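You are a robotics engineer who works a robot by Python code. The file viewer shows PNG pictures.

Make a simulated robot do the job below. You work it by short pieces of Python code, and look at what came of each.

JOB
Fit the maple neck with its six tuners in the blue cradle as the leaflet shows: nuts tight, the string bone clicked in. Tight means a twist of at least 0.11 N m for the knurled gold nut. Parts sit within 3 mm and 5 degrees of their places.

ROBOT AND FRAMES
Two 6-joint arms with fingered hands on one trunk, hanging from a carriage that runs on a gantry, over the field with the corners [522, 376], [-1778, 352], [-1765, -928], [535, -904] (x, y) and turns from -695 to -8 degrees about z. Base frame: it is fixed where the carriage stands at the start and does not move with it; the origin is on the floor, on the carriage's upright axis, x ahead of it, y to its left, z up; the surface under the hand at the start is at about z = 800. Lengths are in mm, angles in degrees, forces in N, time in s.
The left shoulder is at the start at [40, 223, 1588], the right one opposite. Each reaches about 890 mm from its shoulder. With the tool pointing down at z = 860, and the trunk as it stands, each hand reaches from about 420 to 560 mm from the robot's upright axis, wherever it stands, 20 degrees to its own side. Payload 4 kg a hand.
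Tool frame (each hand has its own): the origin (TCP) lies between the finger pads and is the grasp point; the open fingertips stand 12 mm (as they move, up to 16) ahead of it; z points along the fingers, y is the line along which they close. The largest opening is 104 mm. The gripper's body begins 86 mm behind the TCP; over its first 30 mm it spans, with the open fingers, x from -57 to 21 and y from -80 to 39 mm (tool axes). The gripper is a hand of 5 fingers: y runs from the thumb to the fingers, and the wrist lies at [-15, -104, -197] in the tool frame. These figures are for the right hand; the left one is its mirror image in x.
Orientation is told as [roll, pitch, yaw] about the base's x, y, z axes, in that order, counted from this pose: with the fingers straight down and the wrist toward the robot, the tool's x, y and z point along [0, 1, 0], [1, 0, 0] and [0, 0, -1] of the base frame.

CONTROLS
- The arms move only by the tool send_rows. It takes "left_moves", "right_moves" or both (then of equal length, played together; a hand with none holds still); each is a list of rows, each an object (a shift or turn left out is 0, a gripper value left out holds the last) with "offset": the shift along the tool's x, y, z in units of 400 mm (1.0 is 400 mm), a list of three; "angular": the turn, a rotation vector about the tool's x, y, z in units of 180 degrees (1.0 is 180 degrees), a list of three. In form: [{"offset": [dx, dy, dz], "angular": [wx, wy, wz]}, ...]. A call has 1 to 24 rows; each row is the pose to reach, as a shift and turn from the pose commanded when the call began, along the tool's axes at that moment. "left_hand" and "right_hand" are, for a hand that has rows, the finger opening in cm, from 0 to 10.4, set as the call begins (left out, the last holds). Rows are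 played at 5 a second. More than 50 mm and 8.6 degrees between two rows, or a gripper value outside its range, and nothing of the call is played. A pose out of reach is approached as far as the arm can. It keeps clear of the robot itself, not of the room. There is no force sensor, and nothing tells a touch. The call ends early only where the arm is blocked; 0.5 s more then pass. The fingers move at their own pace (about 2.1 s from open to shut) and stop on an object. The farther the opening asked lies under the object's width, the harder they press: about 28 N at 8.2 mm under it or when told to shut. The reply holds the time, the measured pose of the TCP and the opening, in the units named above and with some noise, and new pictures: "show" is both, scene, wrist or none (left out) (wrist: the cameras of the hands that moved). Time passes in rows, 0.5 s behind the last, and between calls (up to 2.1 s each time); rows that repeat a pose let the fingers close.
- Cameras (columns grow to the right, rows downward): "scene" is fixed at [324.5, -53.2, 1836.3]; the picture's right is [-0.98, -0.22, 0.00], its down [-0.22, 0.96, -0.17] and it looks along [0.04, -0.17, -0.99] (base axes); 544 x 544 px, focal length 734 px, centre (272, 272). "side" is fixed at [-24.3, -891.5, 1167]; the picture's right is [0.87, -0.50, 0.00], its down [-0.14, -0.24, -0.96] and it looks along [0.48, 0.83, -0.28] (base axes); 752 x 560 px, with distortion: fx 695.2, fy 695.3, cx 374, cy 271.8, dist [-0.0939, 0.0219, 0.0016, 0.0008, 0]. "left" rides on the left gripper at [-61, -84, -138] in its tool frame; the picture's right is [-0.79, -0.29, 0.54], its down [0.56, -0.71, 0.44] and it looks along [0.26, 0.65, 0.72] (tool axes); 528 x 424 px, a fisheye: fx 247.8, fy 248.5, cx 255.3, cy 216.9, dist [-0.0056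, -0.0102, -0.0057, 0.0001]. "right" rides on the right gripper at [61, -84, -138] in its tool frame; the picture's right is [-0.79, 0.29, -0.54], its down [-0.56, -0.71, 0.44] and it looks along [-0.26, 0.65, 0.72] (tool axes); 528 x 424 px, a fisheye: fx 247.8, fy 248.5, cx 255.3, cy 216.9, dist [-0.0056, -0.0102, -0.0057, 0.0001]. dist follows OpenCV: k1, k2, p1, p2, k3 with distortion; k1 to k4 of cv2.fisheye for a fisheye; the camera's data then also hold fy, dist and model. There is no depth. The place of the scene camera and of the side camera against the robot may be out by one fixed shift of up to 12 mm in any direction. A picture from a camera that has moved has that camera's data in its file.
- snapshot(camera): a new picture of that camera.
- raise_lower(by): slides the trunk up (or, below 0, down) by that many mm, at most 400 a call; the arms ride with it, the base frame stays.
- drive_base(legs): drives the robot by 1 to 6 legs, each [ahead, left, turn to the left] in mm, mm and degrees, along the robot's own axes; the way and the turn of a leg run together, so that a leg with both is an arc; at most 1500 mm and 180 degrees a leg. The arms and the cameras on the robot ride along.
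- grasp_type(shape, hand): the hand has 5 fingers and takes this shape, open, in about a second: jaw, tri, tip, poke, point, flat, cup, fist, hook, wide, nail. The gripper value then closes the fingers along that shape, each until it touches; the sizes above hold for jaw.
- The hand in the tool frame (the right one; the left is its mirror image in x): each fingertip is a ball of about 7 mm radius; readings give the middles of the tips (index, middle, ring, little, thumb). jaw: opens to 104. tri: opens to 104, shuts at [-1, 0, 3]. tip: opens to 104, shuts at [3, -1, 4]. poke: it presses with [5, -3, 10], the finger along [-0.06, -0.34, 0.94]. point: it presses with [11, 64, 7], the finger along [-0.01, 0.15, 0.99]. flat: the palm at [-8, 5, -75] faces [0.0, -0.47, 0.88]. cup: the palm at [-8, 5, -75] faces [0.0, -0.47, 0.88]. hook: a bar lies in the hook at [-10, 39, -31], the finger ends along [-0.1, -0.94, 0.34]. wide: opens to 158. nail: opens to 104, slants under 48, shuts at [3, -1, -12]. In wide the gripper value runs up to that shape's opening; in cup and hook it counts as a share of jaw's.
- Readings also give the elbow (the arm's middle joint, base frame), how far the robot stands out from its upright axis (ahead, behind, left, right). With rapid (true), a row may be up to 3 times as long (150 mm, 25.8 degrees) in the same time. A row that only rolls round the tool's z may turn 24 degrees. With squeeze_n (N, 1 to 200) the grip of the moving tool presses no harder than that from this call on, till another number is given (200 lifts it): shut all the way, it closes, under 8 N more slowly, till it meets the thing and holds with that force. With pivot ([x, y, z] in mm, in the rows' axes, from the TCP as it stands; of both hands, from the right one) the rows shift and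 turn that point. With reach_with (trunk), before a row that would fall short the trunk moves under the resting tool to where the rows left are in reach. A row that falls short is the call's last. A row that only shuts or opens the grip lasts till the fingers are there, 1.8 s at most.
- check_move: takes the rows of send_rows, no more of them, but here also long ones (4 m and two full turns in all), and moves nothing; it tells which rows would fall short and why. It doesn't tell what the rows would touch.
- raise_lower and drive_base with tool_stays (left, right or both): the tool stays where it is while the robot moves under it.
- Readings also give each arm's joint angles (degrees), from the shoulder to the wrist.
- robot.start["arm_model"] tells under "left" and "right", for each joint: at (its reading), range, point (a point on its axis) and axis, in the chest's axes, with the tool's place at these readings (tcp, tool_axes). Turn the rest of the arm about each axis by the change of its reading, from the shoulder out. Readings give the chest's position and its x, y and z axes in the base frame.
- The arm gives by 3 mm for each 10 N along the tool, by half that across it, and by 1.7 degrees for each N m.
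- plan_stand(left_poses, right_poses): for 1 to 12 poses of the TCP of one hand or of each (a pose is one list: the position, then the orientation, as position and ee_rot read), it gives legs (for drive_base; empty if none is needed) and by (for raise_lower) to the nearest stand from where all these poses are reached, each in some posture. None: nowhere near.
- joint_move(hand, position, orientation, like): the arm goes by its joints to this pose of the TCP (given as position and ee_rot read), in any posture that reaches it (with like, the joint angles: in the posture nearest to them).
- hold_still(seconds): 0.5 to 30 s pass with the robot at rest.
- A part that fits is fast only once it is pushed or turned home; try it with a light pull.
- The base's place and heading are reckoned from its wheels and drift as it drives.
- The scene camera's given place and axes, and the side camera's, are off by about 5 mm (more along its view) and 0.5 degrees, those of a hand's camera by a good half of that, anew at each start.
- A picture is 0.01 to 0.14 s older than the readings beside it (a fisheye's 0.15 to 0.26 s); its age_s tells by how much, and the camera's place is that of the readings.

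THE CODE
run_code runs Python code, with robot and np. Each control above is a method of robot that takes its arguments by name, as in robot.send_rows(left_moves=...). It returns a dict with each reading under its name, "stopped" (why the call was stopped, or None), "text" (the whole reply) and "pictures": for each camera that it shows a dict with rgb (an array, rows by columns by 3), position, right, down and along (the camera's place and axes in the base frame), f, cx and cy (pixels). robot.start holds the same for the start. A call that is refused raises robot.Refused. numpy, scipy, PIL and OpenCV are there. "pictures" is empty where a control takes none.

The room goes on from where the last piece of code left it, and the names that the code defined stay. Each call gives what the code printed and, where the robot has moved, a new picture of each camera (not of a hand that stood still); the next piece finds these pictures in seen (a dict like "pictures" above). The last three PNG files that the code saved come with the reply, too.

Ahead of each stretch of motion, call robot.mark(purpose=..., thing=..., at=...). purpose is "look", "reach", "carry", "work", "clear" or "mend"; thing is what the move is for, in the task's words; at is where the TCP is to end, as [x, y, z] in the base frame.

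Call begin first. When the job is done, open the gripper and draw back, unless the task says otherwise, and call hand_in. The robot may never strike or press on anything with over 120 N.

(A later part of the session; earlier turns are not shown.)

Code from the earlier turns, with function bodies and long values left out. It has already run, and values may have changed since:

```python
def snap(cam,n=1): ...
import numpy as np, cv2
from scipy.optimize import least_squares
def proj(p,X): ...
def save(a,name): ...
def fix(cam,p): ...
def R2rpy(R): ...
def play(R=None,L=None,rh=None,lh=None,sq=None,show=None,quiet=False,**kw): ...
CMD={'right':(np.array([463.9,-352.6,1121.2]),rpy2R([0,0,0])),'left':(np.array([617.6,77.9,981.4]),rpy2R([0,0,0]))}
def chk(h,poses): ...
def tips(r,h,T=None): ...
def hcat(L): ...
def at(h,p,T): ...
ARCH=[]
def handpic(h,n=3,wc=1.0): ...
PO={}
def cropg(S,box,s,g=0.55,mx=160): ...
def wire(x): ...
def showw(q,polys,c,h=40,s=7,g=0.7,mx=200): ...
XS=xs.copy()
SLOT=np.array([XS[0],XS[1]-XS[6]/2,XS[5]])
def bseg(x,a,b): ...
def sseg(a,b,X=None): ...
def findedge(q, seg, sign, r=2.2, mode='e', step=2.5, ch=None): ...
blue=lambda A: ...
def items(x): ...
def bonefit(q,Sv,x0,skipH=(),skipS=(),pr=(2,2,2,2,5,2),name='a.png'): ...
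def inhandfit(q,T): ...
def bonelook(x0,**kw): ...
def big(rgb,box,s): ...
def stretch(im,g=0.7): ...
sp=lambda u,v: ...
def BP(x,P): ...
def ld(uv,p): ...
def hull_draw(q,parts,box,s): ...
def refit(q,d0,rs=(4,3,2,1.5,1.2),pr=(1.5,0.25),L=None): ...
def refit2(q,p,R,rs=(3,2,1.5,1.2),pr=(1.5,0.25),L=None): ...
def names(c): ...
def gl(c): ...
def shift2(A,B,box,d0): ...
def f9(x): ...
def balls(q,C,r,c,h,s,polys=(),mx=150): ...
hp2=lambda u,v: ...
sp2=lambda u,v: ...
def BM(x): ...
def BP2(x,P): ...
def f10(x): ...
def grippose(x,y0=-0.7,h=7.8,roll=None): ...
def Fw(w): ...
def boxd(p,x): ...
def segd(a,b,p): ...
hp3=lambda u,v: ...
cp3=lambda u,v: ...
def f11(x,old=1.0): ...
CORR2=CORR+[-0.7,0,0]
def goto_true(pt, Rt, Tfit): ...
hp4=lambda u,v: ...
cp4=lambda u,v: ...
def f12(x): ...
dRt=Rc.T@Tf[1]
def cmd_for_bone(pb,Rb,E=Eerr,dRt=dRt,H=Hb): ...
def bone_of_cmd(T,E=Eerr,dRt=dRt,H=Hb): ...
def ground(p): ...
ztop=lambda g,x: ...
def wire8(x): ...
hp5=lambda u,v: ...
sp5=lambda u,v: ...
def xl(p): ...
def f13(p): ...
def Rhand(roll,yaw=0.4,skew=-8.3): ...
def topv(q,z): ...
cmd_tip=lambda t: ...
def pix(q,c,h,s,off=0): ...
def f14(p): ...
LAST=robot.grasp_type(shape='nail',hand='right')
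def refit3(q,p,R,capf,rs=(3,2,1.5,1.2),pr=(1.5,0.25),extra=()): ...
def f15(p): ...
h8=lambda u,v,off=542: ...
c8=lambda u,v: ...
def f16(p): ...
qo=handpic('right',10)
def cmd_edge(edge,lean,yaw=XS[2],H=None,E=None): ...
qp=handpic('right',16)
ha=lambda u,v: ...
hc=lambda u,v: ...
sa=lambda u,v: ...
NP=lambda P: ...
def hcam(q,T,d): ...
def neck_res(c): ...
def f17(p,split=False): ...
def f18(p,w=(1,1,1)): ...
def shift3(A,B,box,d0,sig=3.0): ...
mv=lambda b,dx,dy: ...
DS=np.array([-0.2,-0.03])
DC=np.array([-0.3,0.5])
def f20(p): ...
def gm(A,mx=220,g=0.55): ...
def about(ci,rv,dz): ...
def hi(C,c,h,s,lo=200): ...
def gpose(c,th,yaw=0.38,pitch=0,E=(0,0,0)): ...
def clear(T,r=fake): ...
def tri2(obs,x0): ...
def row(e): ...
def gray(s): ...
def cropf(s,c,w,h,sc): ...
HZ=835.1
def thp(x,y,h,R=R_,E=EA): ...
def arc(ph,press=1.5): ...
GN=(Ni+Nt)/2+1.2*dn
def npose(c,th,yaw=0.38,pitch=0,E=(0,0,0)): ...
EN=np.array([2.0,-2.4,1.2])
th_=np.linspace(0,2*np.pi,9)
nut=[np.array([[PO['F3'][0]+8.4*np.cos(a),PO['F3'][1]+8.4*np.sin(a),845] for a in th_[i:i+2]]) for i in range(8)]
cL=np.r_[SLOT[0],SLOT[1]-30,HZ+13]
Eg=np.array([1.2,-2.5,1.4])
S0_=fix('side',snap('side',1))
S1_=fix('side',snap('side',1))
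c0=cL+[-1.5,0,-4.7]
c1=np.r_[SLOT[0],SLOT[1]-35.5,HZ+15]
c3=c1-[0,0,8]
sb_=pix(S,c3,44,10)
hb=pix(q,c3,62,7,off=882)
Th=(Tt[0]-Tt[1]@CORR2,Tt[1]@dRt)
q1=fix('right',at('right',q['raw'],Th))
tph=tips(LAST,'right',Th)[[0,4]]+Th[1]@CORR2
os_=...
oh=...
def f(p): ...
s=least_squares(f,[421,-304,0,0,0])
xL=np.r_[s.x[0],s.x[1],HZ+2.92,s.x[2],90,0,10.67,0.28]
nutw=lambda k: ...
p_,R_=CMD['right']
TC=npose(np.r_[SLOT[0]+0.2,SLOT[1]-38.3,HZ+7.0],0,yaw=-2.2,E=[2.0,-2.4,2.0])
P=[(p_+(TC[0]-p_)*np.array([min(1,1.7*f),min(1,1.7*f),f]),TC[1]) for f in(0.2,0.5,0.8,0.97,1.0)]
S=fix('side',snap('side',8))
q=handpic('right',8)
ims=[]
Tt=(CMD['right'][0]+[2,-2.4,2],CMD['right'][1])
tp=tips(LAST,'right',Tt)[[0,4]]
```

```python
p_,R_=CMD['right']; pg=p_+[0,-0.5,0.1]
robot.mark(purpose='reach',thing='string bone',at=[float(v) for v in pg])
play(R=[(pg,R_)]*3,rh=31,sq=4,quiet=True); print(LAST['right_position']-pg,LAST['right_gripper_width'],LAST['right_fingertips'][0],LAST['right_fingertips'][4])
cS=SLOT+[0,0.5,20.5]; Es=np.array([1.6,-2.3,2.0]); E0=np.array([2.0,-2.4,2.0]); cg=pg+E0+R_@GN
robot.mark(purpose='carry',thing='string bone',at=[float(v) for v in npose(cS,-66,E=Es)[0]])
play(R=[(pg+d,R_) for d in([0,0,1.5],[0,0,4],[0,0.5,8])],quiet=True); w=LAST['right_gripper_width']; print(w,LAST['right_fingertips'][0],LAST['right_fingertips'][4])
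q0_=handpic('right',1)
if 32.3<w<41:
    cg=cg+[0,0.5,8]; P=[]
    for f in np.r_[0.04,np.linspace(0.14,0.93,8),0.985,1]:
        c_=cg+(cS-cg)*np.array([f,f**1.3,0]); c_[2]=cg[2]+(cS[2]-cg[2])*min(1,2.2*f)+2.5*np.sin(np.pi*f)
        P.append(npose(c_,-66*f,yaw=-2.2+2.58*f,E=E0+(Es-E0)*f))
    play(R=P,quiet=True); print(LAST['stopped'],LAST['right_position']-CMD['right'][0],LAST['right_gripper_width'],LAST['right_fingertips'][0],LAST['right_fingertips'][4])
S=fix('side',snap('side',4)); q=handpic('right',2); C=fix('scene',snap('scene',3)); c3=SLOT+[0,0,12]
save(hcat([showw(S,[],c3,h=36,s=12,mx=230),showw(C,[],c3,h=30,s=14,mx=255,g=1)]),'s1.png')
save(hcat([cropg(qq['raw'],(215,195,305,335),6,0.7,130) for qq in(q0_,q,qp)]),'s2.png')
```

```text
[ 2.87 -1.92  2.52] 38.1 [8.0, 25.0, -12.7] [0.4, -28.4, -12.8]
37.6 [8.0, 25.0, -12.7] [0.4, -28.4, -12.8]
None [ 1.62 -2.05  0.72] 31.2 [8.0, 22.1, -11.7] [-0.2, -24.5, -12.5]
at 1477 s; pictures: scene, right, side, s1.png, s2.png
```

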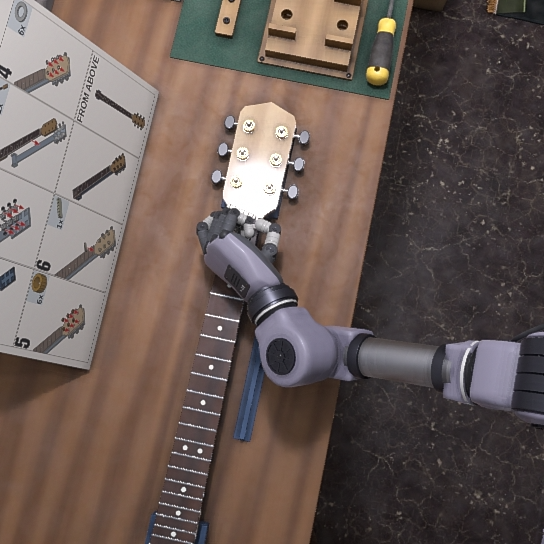

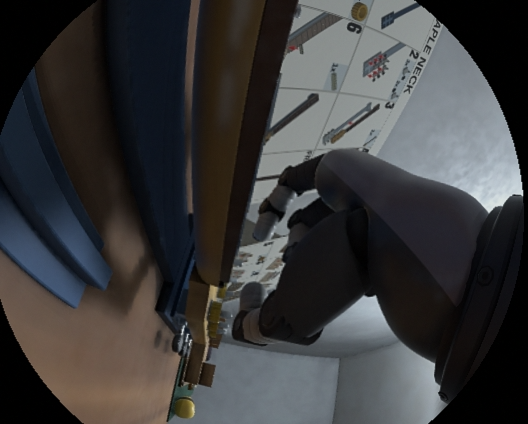

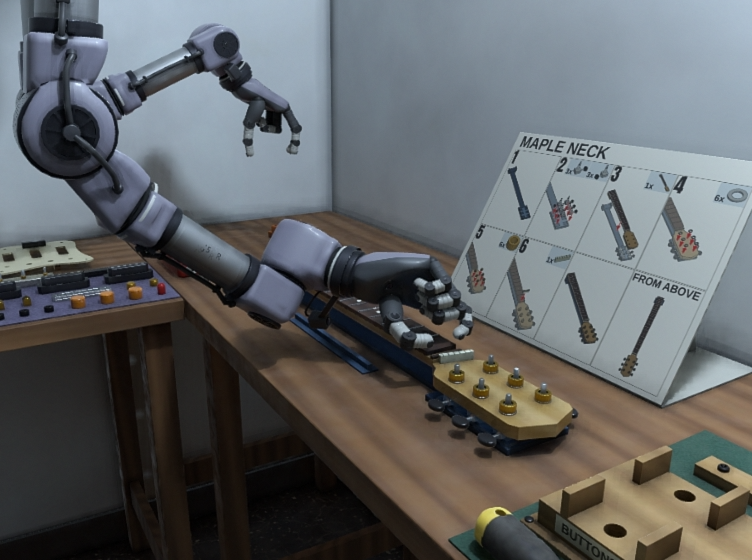

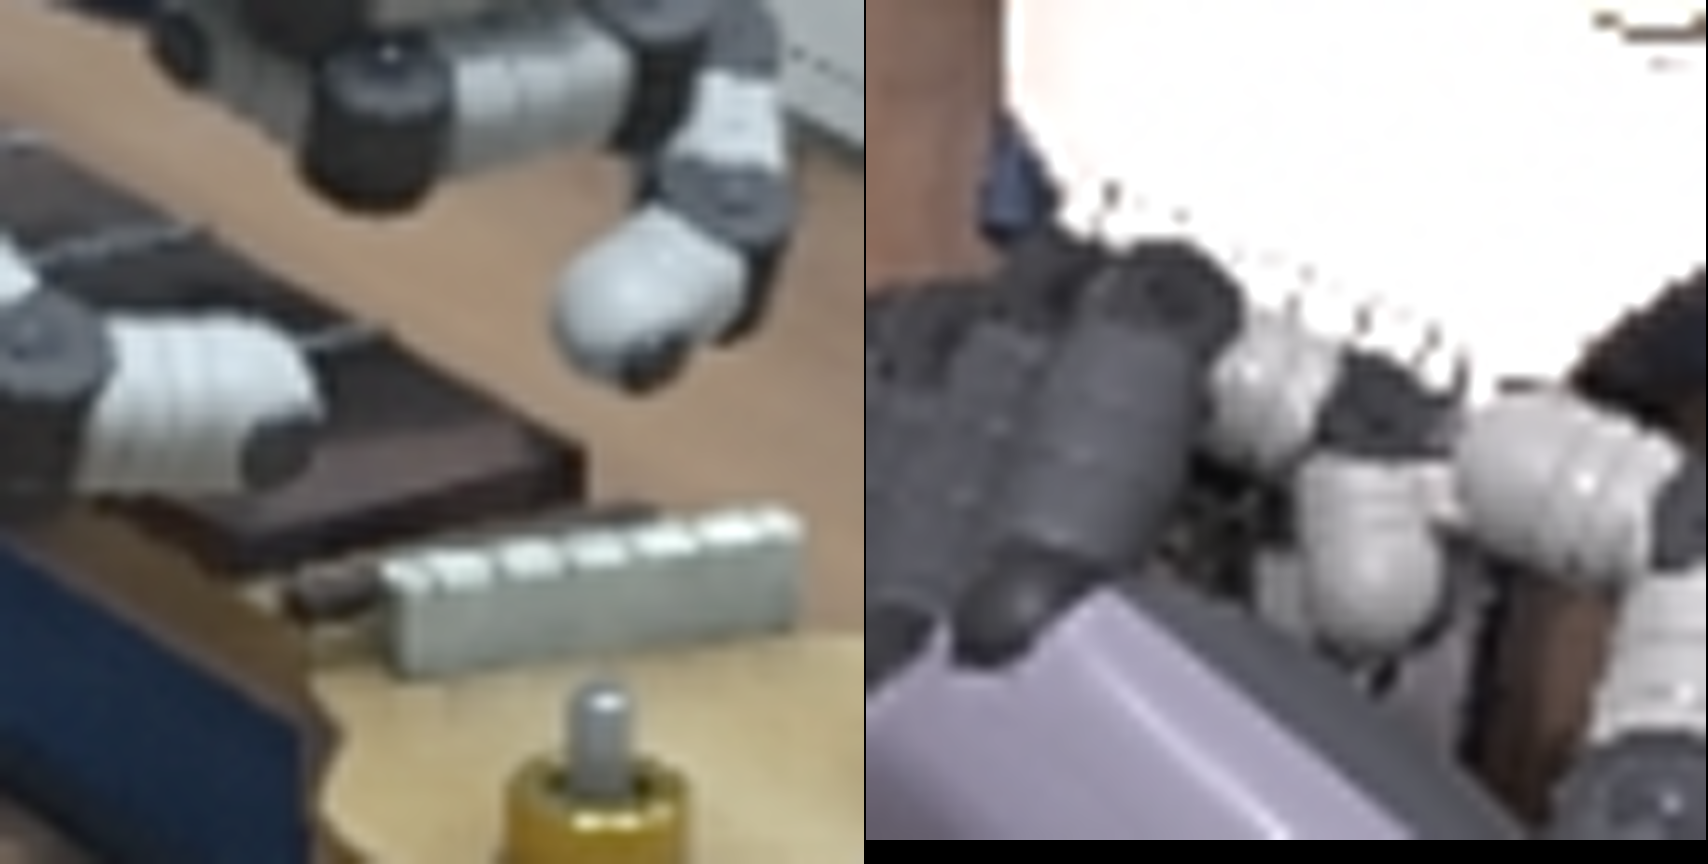

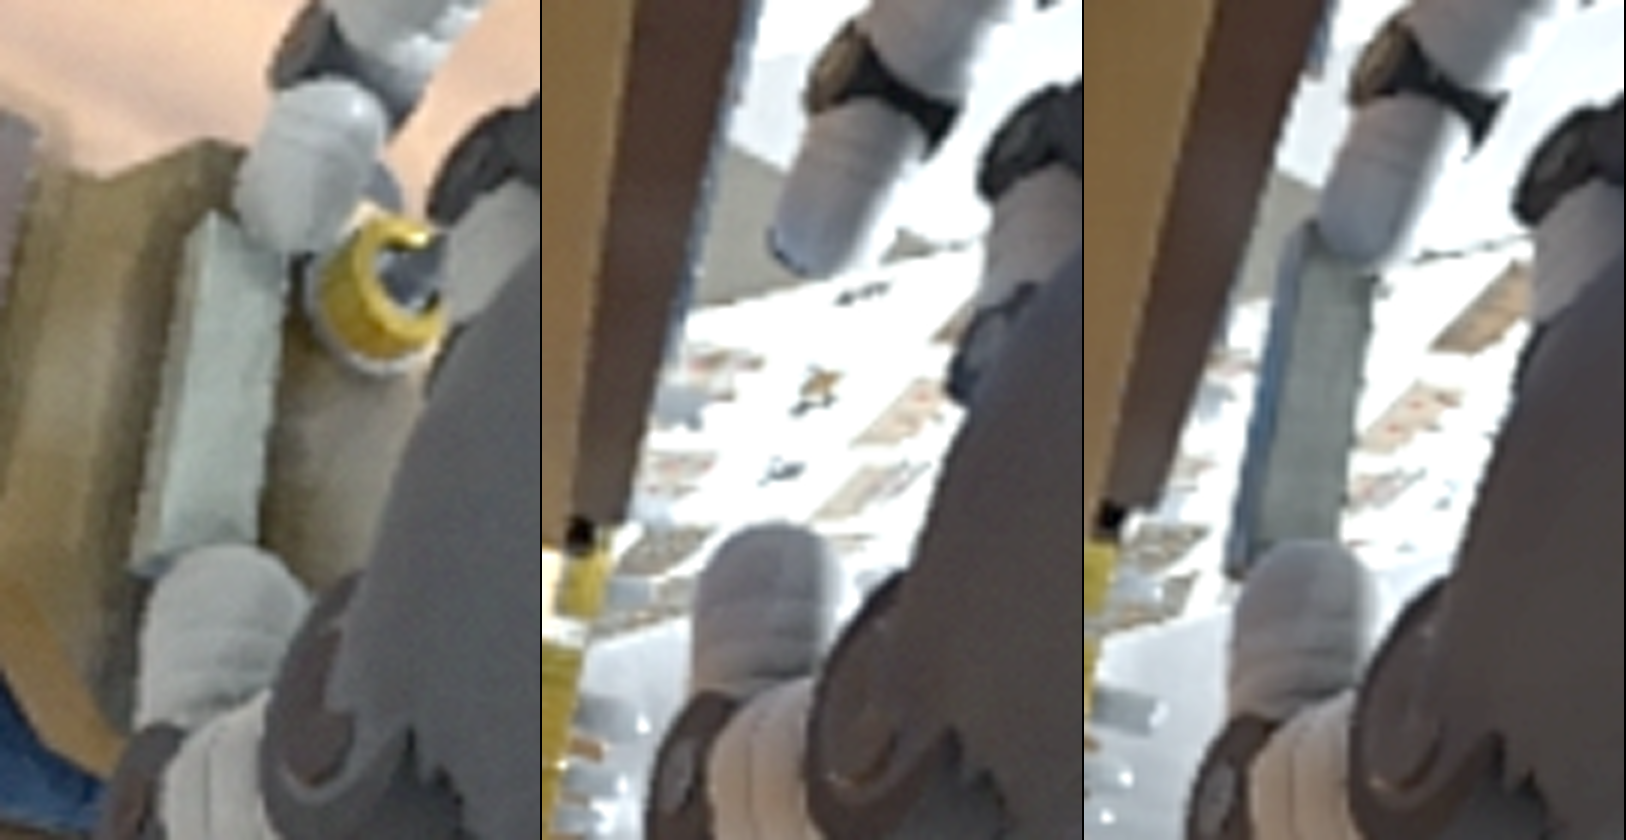

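```python
S=fix('side',snap('side',16)); C=fix('scene',snap('scene',12)); sb_=pix(S,c3,36,12); cb_=pix(C,c3,30,14,off=866)
os_=[([-21.25,-2.92,0],(407,680)),([21.25,-2.92,0],(799,630)),([21.25,-2.92,10.39],(805,524)),([-21.25,-2.92,10.39],(405,588)),([-21.25,2.92,10.39],(383,568)),([21.25,2.92,10.39],(785,508))]
oc=[([17.5,0,10.5],(1104,215)),([-10.5,0,10.6],(1365,320)),([-17.5,0,10.5],(1430,345)),([-3.5,0,10.67],(1300,292))]
def f(p):
    x=np.r_[p[0],p[1],HZ+p[3],p[2],0,0,10.67,0.28]
    return np.concatenate([proj(S,BP2(x,[a]))[0]+DS-sb_(*b) for a,b in os_]+[proj(C,BP2(x,[a]))[0]+DC-cb_(*b) for a,b in oc]+[[p[3]/1.0]])
s=least_squares(f,[430,-293,-12,0]); print(s.x.round(2),(s.x[:2]-SLOT[:2]).round(1),s.fun.round(1))
xV=np.r_[s.x[0],s.x[1],HZ+s.x[3],s.x[2],0,0,10.67,0.28]
print((BP2(xV,[[a*21.25,b*2.92,0] for a in(-1,1) for b in(-1,1)])-SLOT).round(1))
print('axis',(BP2(xV,[[a,0,11.5] for a in(-50,-40,-32,-26.5,26.5,32,50)])-SLOT).round(1))
save(hcat([showw(S,wire8(xV)+wire(XS),c3,h=36,s=12,mx=230),showw(C,wire8(xV)+wire(XS),c3,h=30,s=14,mx=255,g=1.5)]),'s1.png')
```

```text
[ 428.63 -291.95  -10.55    0.76] [  7.  -16.5] [-0.3  0.7  0.2 -0.1  0.1  0.5  0.2  0.1 -0.1 -0.2 -0.6 -0.  -0.  -0.2 -0.2 -0.1 -0.2  0.1 -0.2  0.   0.8]
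[[-14.4 -15.4  -4.9]
 [-13.4  -9.7  -4.9]
 [ 27.3 -23.2  -4.9]
 [ 28.4 -17.5  -4.9]]
axis [[-42.2  -7.3   6.6]
 [-32.3  -9.1   6.6]
 [-24.5 -10.6   6.6]
 [-19.1 -11.6   6.6]
 [ 33.  -21.3   6.6]
 [ 38.4 -22.3   6.6]
 [ 56.1 -25.6   6.6]]
at 1477 s; pictures: s1.png
```

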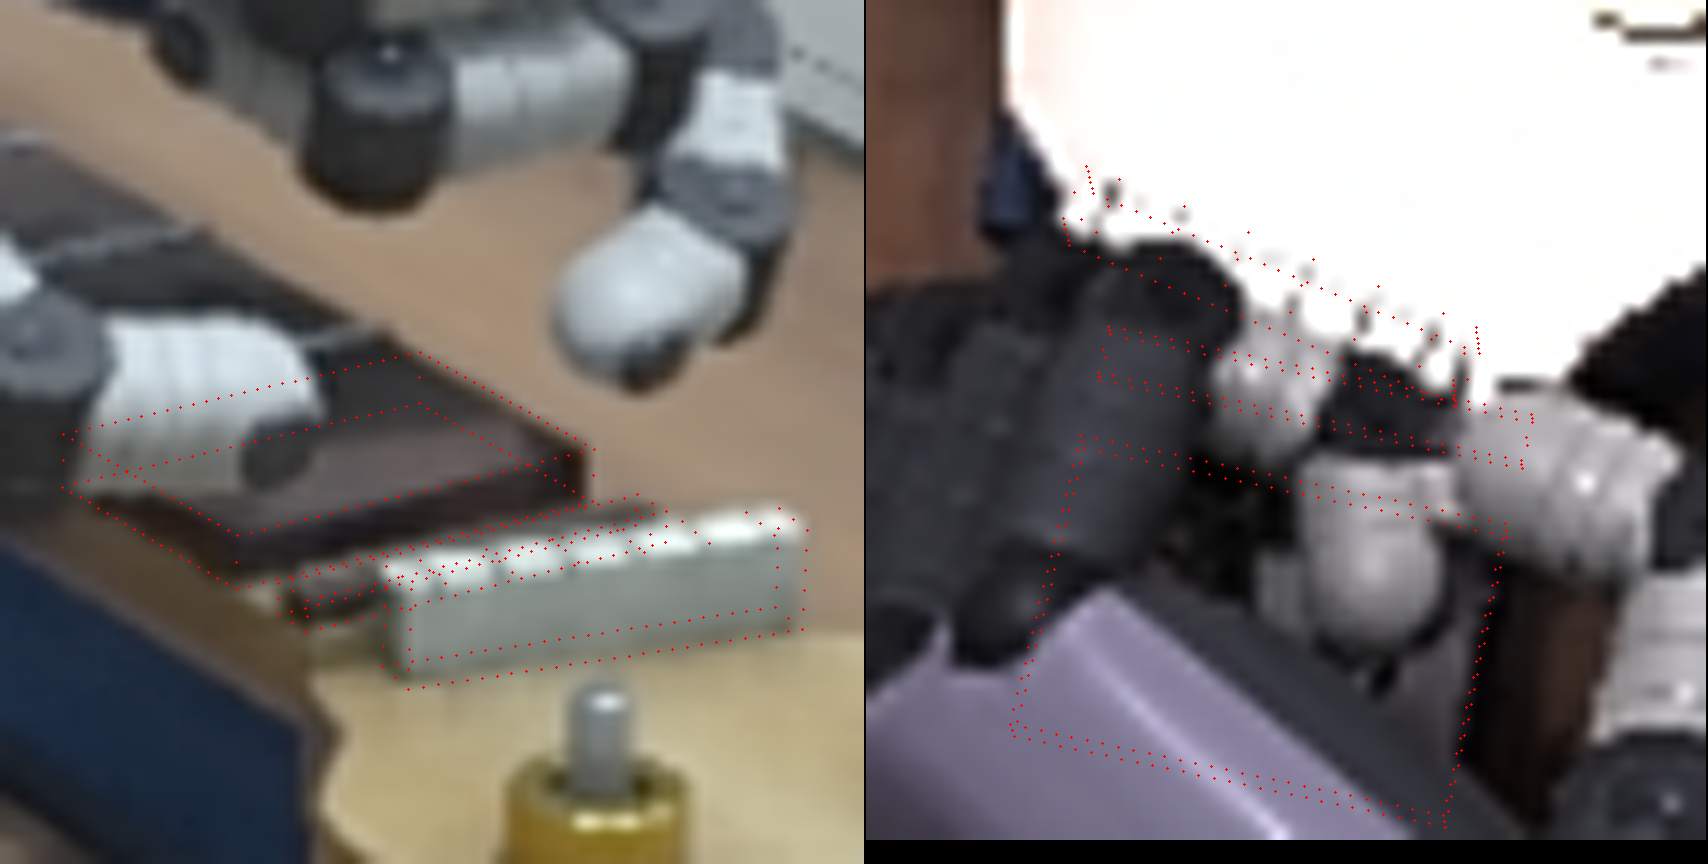

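```python
HZ2=835.8
def vpose(x,y,zc,yaw):
    T=npose(np.r_[SLOT[0]+x,SLOT[1]+y,0],0,yaw=yaw,E=[2.0,-2.0,0]); return (np.r_[T[0][:2],zc],T[1])
n3=np.array([np.sin(np.radians(10.5)),np.cos(np.radians(10.5))]); s0=np.array([7,-16.5])+2.0*n3+1.2*np.array([0.98,-0.18])
T0=vpose(*s0,838.1,-10.5); c_end=T0[0]+[2,-2,2]+T0[1]@GN+[0,0,4]
P=[npose(cS+(c_end-cS)*np.array([f,f,f**2]),-66*(1-f),yaw=0.38-10.9*f,E=Es+(np.array([2,-2,2])-Es)*f) for f in np.r_[0.04,np.linspace(0.14,0.93,8),0.99]]
P+=[vpose(*s0,z,-10.5) for z in(840.5,838.8,838.1)]
s1=np.array([3.5,-24.5])
P+=[vpose(*(s0+(s1-s0)*f),838.1,-10.5*(1-f)) for f in(0.08,0.3,0.55,0.8,0.96,1)]
P+=[vpose(*s1,840.5,0),vpose(s1[0]-0.5,s1[1]-1,842.5,0)]
print(len(P),chk('right',P))
robot.mark(purpose='mend',thing='string bone',at=[float(v) for v in P[-1][0]])
play(R=P,rh=20,sq=200,quiet=True); print(LAST['stopped'],LAST['right_position']-CMD['right'][0],LAST['right_gripper_width'])
play(R=[vpose(s1[0]-1.2,s1[1]-2,842.5,0)]*2,rh=49.5,quiet=True); print(LAST['stopped'],LAST['right_position']-CMD['right'][0],LAST['right_gripper_width'],LAST['right_fingertips'][0],LAST['right_fingertips'][4])
S=fix('side',snap('side',12)); q=handpic('right',8); c3=SLOT+[3,-24,5]
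save(hcat([showw(S,[],c3,h=44,s=10,mx=150),showw(q,[],c3,h=62,s=7,mx=150)]),'s1.png')
```

```text
21 every row is in reach
None [ 1.61 -3.31  0.3 ] 19.4
None [ 2.51 -2.21  1.2 ] 49.7 [9.0, 29.5, -10.9] [0.0, -32.0, -12.5]
at 1482 s; pictures: scene, right, side, s1.png
```

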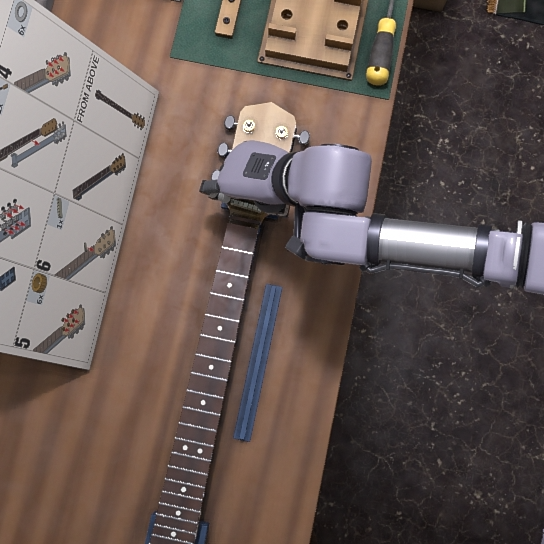

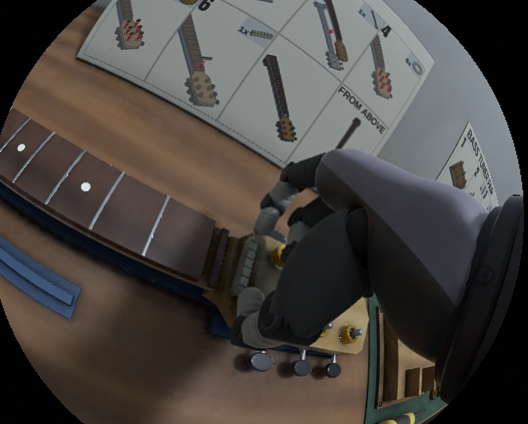

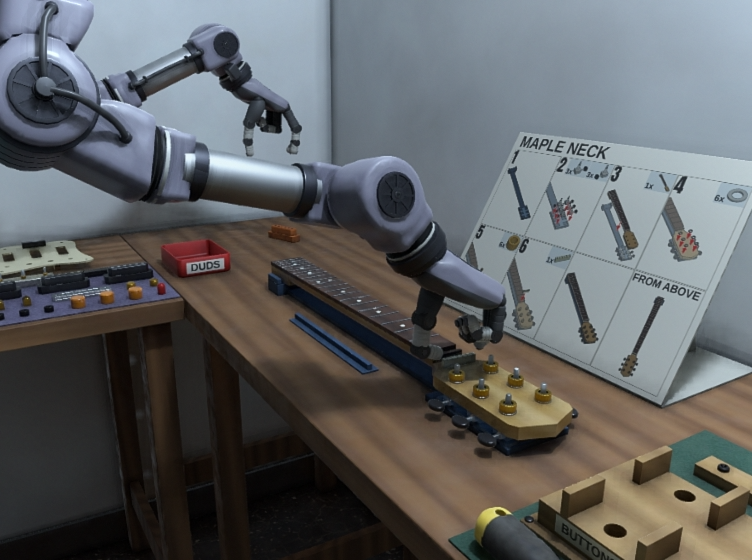

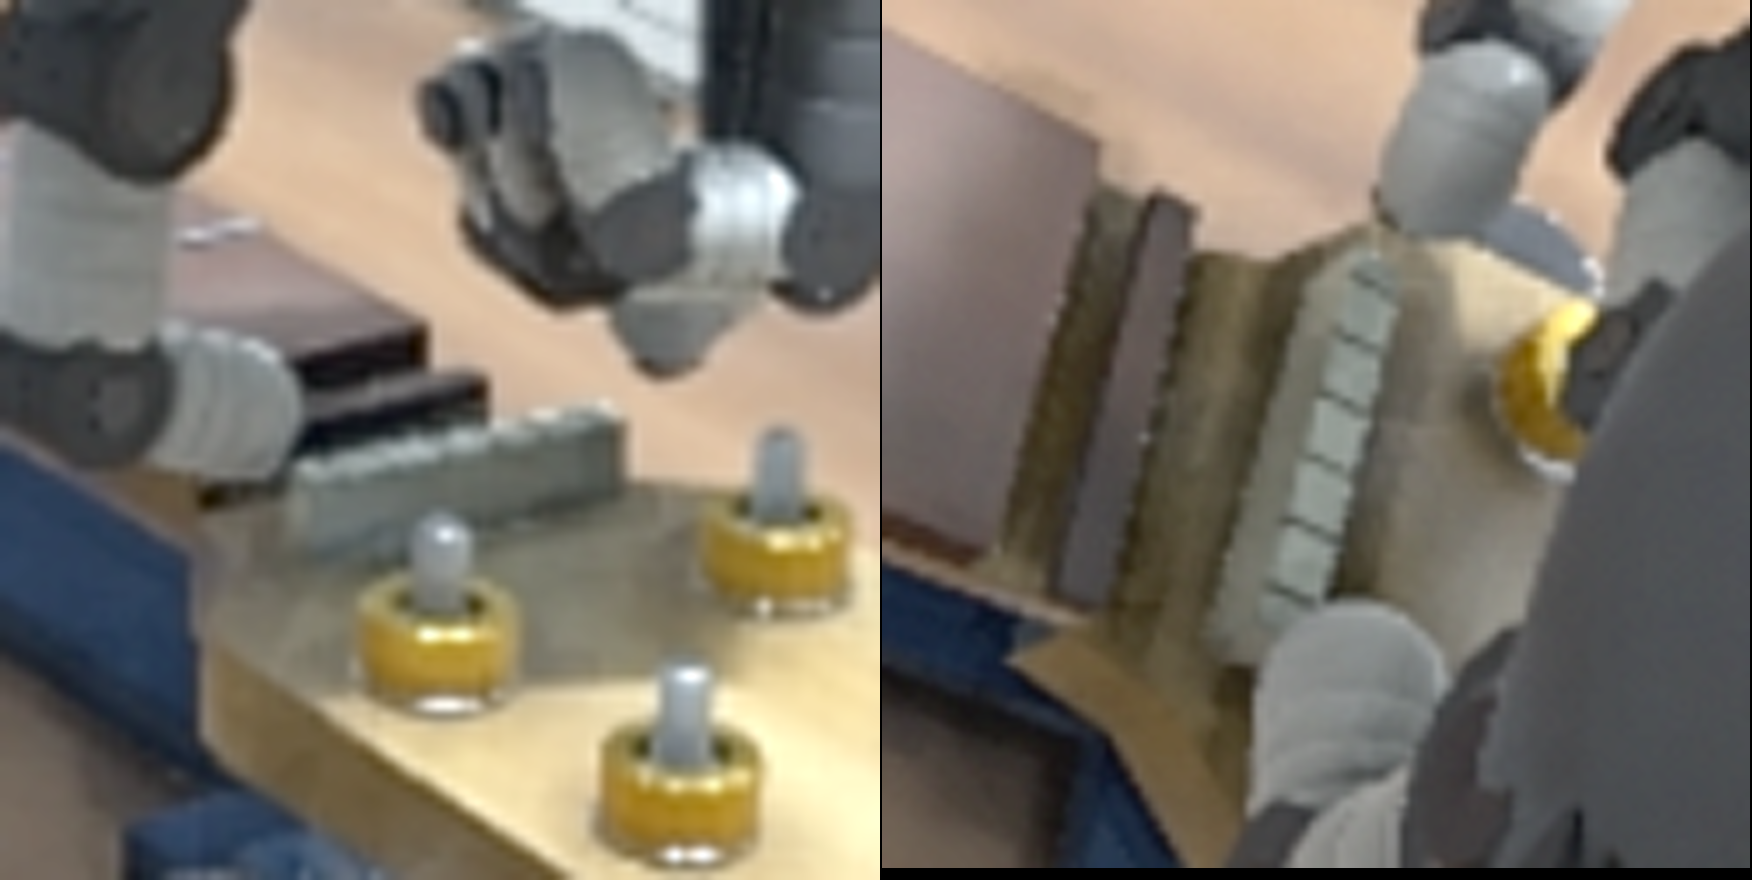

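```python
sb_=pix(S,c3,44,10); hb=pix(q,c3,62,7,off=882)
Tt=(CMD['right'][0]+EN,CMD['right'][1]); tp=tips(LAST,'right',Tt)[[0,4]]
Th=(Tt[0]-Tt[1]@CORR2,Tt[1]@dRt); q1=fix('right',at('right',q['raw'],Th)); tph=tips(LAST,'right',Th)[[0,4]]+Th[1]@CORR2
os_=[([-21.25,-2.92,0],(311,560)),([21.25,-2.92,0],(625,492)),([21.25,-2.92,10.39],(627,415)),([-21.25,-2.92,10.39],(308,477)),([21.25,2.92,10.39],(602,402))]
oh=[([17.5,2.92,10.5],(1353,270)),([17.5,-2.92,10.5],(1392,295)),([10.5,2.92,10.6],(1337,331)),([10.5,-2.92,10.6],(1380,352)),([-10.5,2.92,10.6],(1284,520)),([-10.5,-2.92,10.6],(1335,540)),([-17.5,2.92,10.5],(1265,586)),([-17.5,-2.92,10.5],(1318,607))]
def f(p):
    x=np.r_[p[0],p[1],HZ2,p[2],0,0,10.67,0.28]
    return np.concatenate([proj(S,BP2(x,[a]))[0]+DS-sb_(*b) for a,b in os_]+[proj(q1,BP2(x,[a]))[0]+p[3:5]-hb(*b) for a,b in oh]+[p[3:5]/3])
s=least_squares(f,[424,-300,0,0,0]); print(s.x.round(2),(s.x[:2]-SLOT[:2]).round(1),s.fun.round(1))
xV=np.r_[s.x[0],s.x[1],HZ2,s.x[2],0,0,10.67,0.28]
print('tips in bone axes',((tp-xV[:3])@BM(xV)).round(1))
save(hcat([balls(S,tp,7,c3,44,10,wire8(xV)+nut,mx=150),balls(q1,tph,7,c3,62,7,wire8(xV)+wire(XS)+nut,mx=150)]),'s1.png')
```

```text
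[ 425.67 -300.37   -4.49    1.01   -0.  ] [  4.  -24.9] [-0.1  0.3 -0.1  0.5  0.1 -0.1  0.5  0.2 -0.1 -0.6 -0.6 -0.1  0.7  0.1 -0.5 -0.6  0.5  0.2 -0.2 -0.4  0.1  0.4 -0.2 -0.1  0.   0.5  0.3 -0. ]
tips in bone axes [[ 28.6   0.4  19.4]
 [-33.4  -3.9  19.8]]
at 1482 s; pictures: s1.png
```

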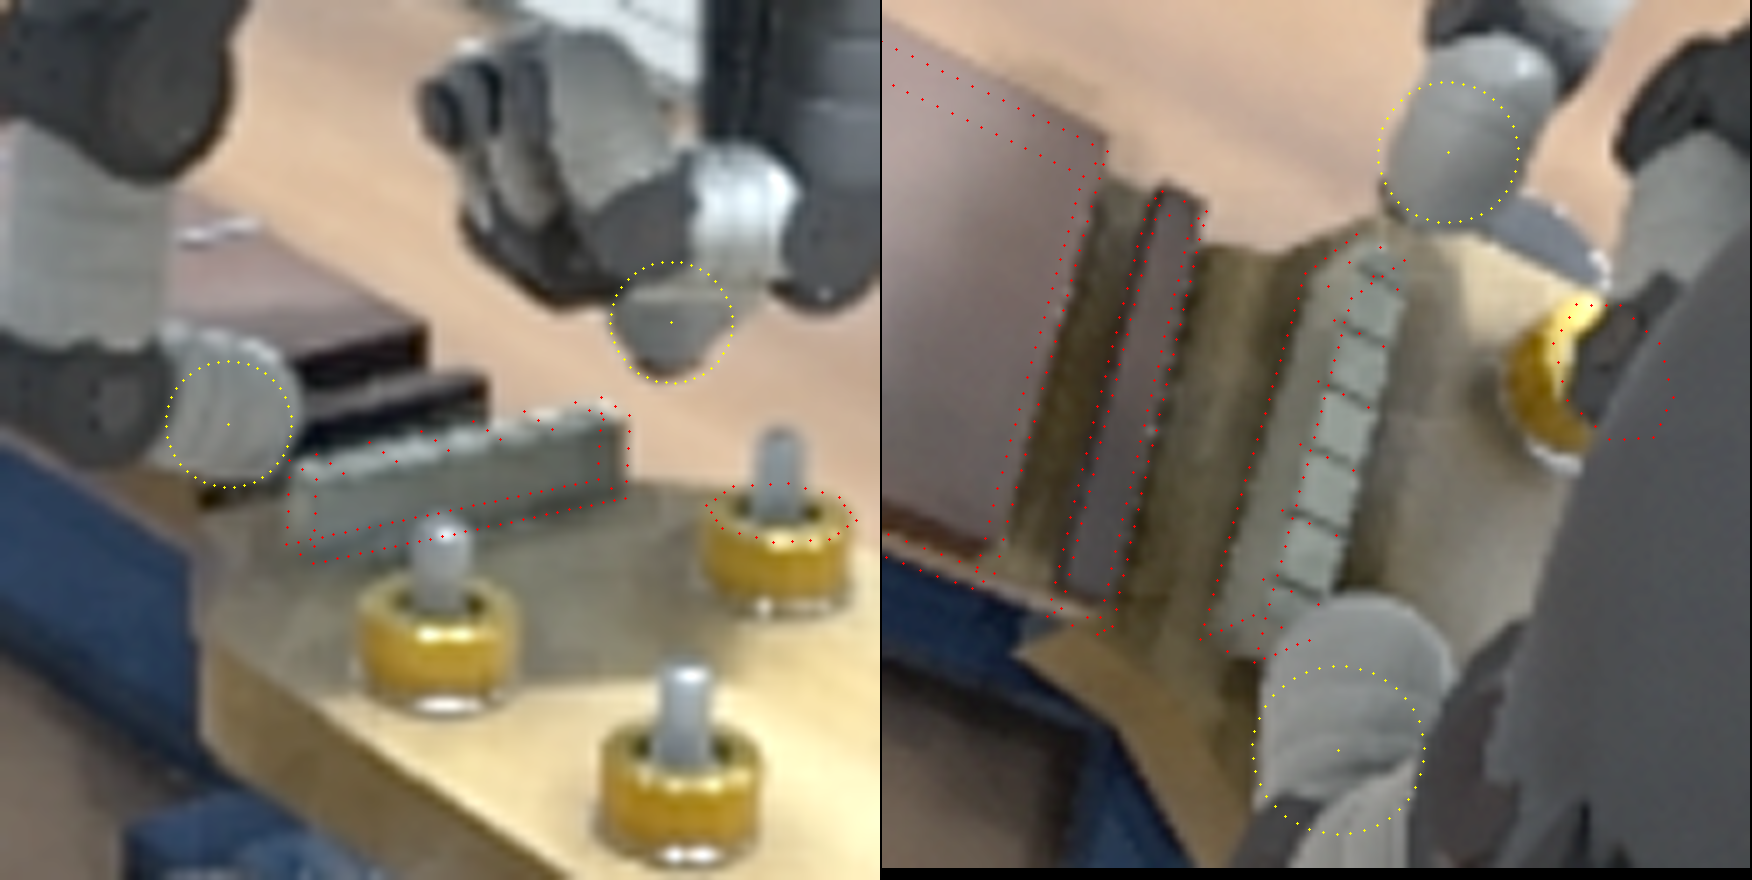

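```python
p_,R_=CMD['right']
TD=vpose(s1[0]-1.2+1.4,s1[1]-2+1.2,833.3,-4.2)
robot.mark(purpose='reach',thing='string bone',at=[float(v) for v in TD[0]])
P=[(p_+(TD[0]-p_)*np.array([min(1,3*f),min(1,3*f),f]),TD[1]) for f in(0.1,0.3,0.6,0.85,0.98,1.0)]
play(R=P,rh=52.6,quiet=True); print(LAST['right_position']-TD[0],LAST['right_gripper_width'],LAST['right_fingertips'][0],LAST['right_fingertips'][4])
S=fix('side',snap('side',8)); q=handpic('right',8)
ref=[a for a in ARCH[-14:] if abs(a['T'][0][2]-834.5)<2.5 and abs(a['T'][0][0]-433.5)<3]; print(len(ref))
ims=[]
for qq in (ref[0],q):
    im=cropg(qq['raw'],(220,205,295,325),9,0.7,120).copy()
    for x in range(0,im.shape[1],45): im[:,x]=(im[:,x]*0.6+np.array([100,0,0])).astype(np.uint8)
    ims.append(im)
save(hcat(ims),'s2.png')
Tt=(CMD['right'][0]+EN,CMD['right'][1]); tp=tips(LAST,'right',Tt)[[0,4]]; print('tips in bone axes',((tp-xV[:3])@BM(xV)).round(1))
save(hcat([showw(S,[],c3,h=40,s=10,mx=150),balls(S,tp,7,c3,40,10,wire8(xV),mx=150)]),'s1.png')
```

```text
[ 1.82 -2.73  2.2 ] 52.9 [8.5, 31.7, -8.7] [-0.5, -34.1, -9.7]
1
tips in bone axes [[ 32.2  -1.3   8. ]
 [-34.3  -0.5   7.8]]
at 1484 s; pictures: scene, right, side, s2.png, s1.png
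```

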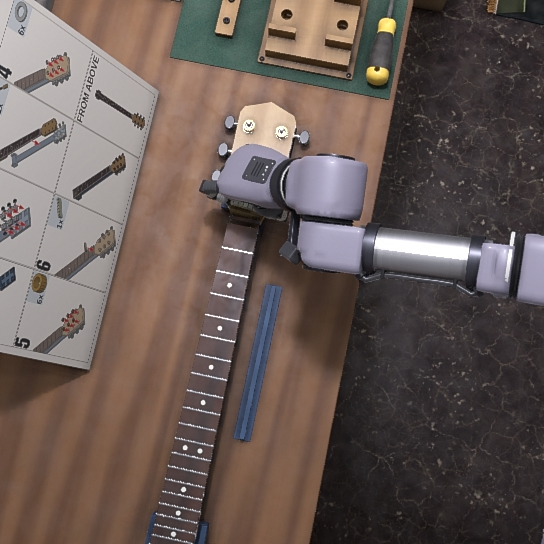

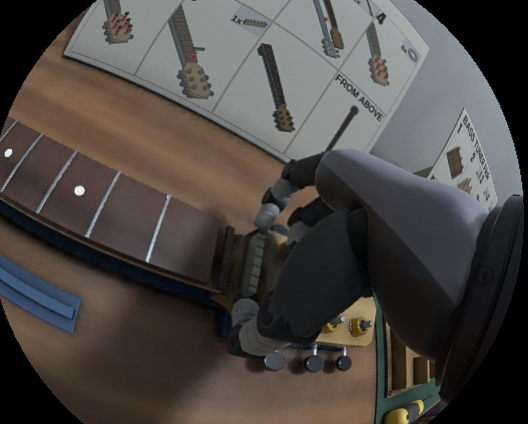

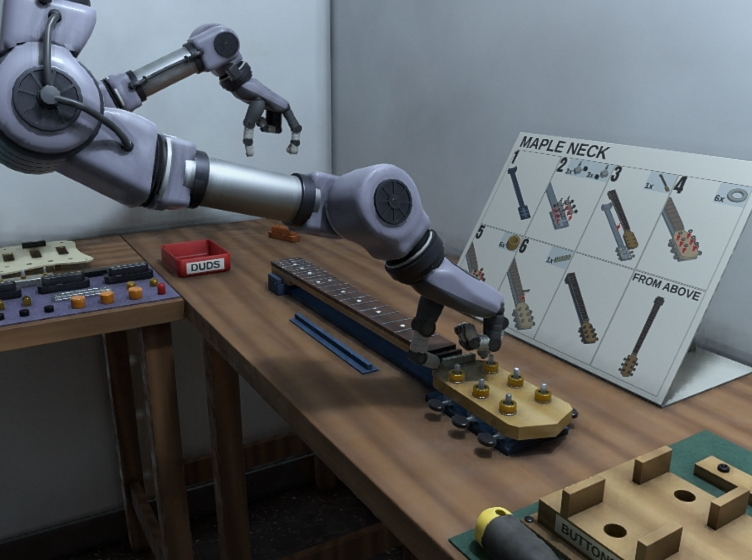

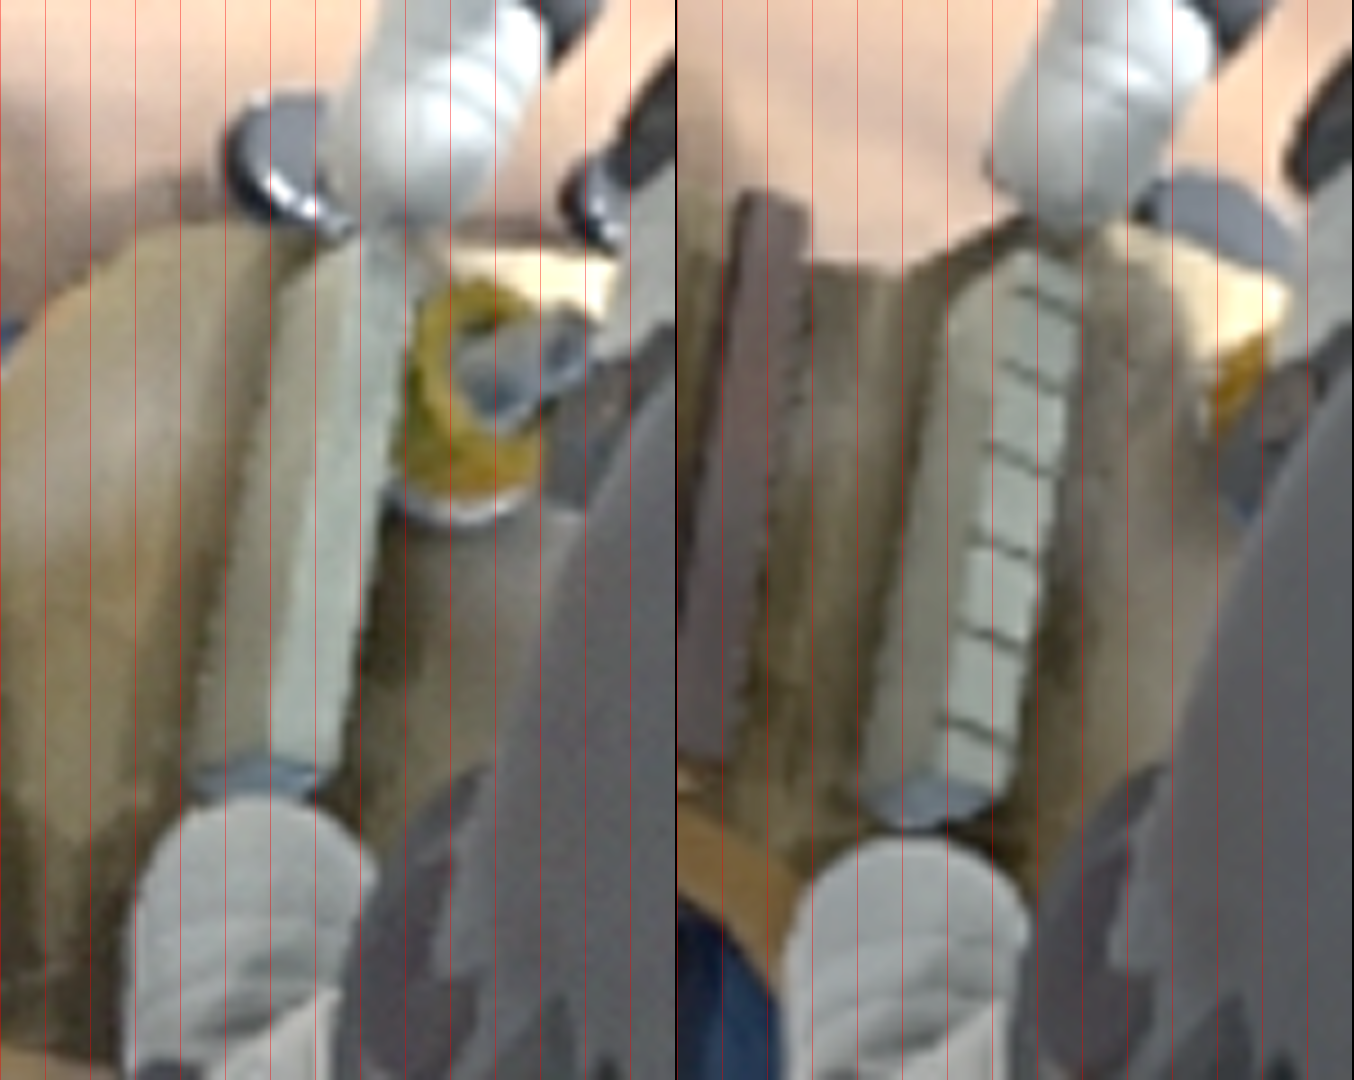

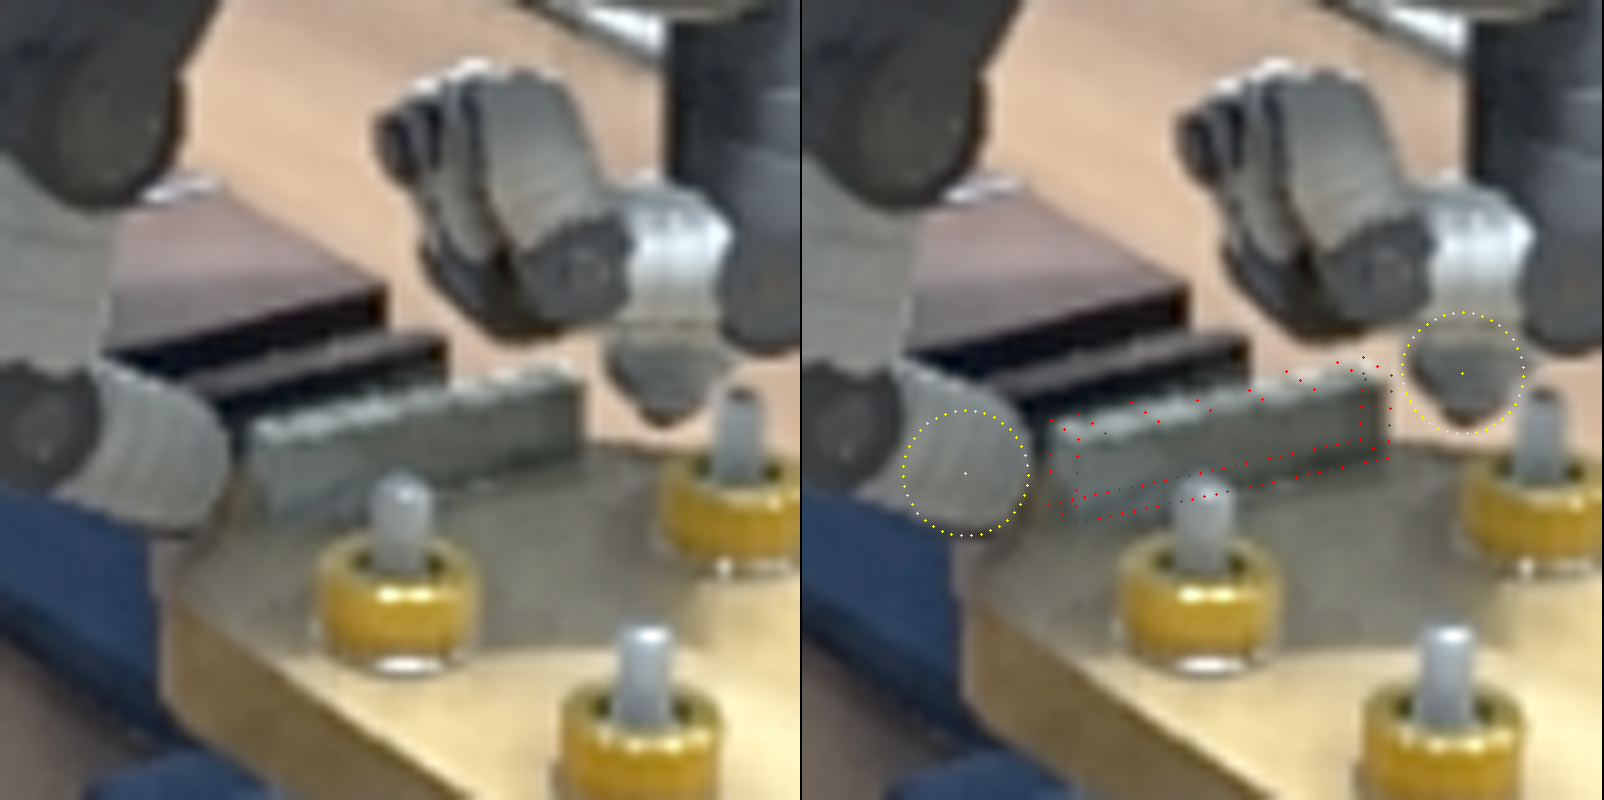

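```python
TD=vpose(s1[0]-1.2+1.4-1.3,s1[1]-2+1.2+1.3,832.9,-3.4)
robot.mark(purpose='reach',thing='string bone',at=[float(v) for v in TD[0]])
play(R=[TD]*4,rh=31,sq=4,quiet=True); print(LAST['right_position']-TD[0],LAST['right_gripper_width'],LAST['right_fingertips'][0],LAST['right_fingertips'][4])
gx,gy=s1[0]-1.1,s1[1]+0.5
TE=vpose(gx-3.0,gy+23.2,832.9+12.6,-0.8)
robot.mark(purpose='carry',thing='string bone',at=[float(v) for v in TE[0]])
play(R=[(TD[0]+[0,0,d],TD[1]) for d in(1.5,4,7.5)],quiet=True); w=LAST['right_gripper_width']; print(w,LAST['right_fingertips'][0],LAST['right_fingertips'][4])
q0_=handpic('right',1)
if 32.5<w<41:
    P=[vpose(gx-3*f,gy+23.2*f,z,-3.4+2.6*f) for f,z in((0.04,843),(0.18,845.5),(0.42,846.6),(0.68,846.8),(0.9,846.4),(0.99,845.8),(1,845.5))]
    play(R=P,quiet=True); print(LAST['stopped'],LAST['right_position']-CMD['right'][0],LAST['right_gripper_width'],LAST['right_fingertips'][0],LAST['right_fingertips'][4])
S=fix('side',snap('side',4)); q=handpic('right',3); C=fix('scene',snap('scene',3)); c3=SLOT+[0,0,9]
save(hcat([showw(S,[],c3,h=36,s=12,mx=170),showw(C,[],c3,h=30,s=14,mx=200)]),'s1.png')
save(hcat([cropg(qq['raw'],(215,195,305,335),7,0.7,130) for qq in(q0_,q)]),'s2.png')
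```

```text
[ 1.56 -2.12  0.8 ] 38.4 [7.9, 26.4, -12.4] [0.2, -26.8, -13.4]
38.5 [7.9, 26.4, -12.4] [0.2, -26.8, -13.4]
None [ 1.87 -1.21  0.1 ] 38.5 [7.9, 26.4, -12.4] [0.2, -26.8, -13.4]
at 1488 s; pictures: scene, right, side, s1.png, s2.png
```

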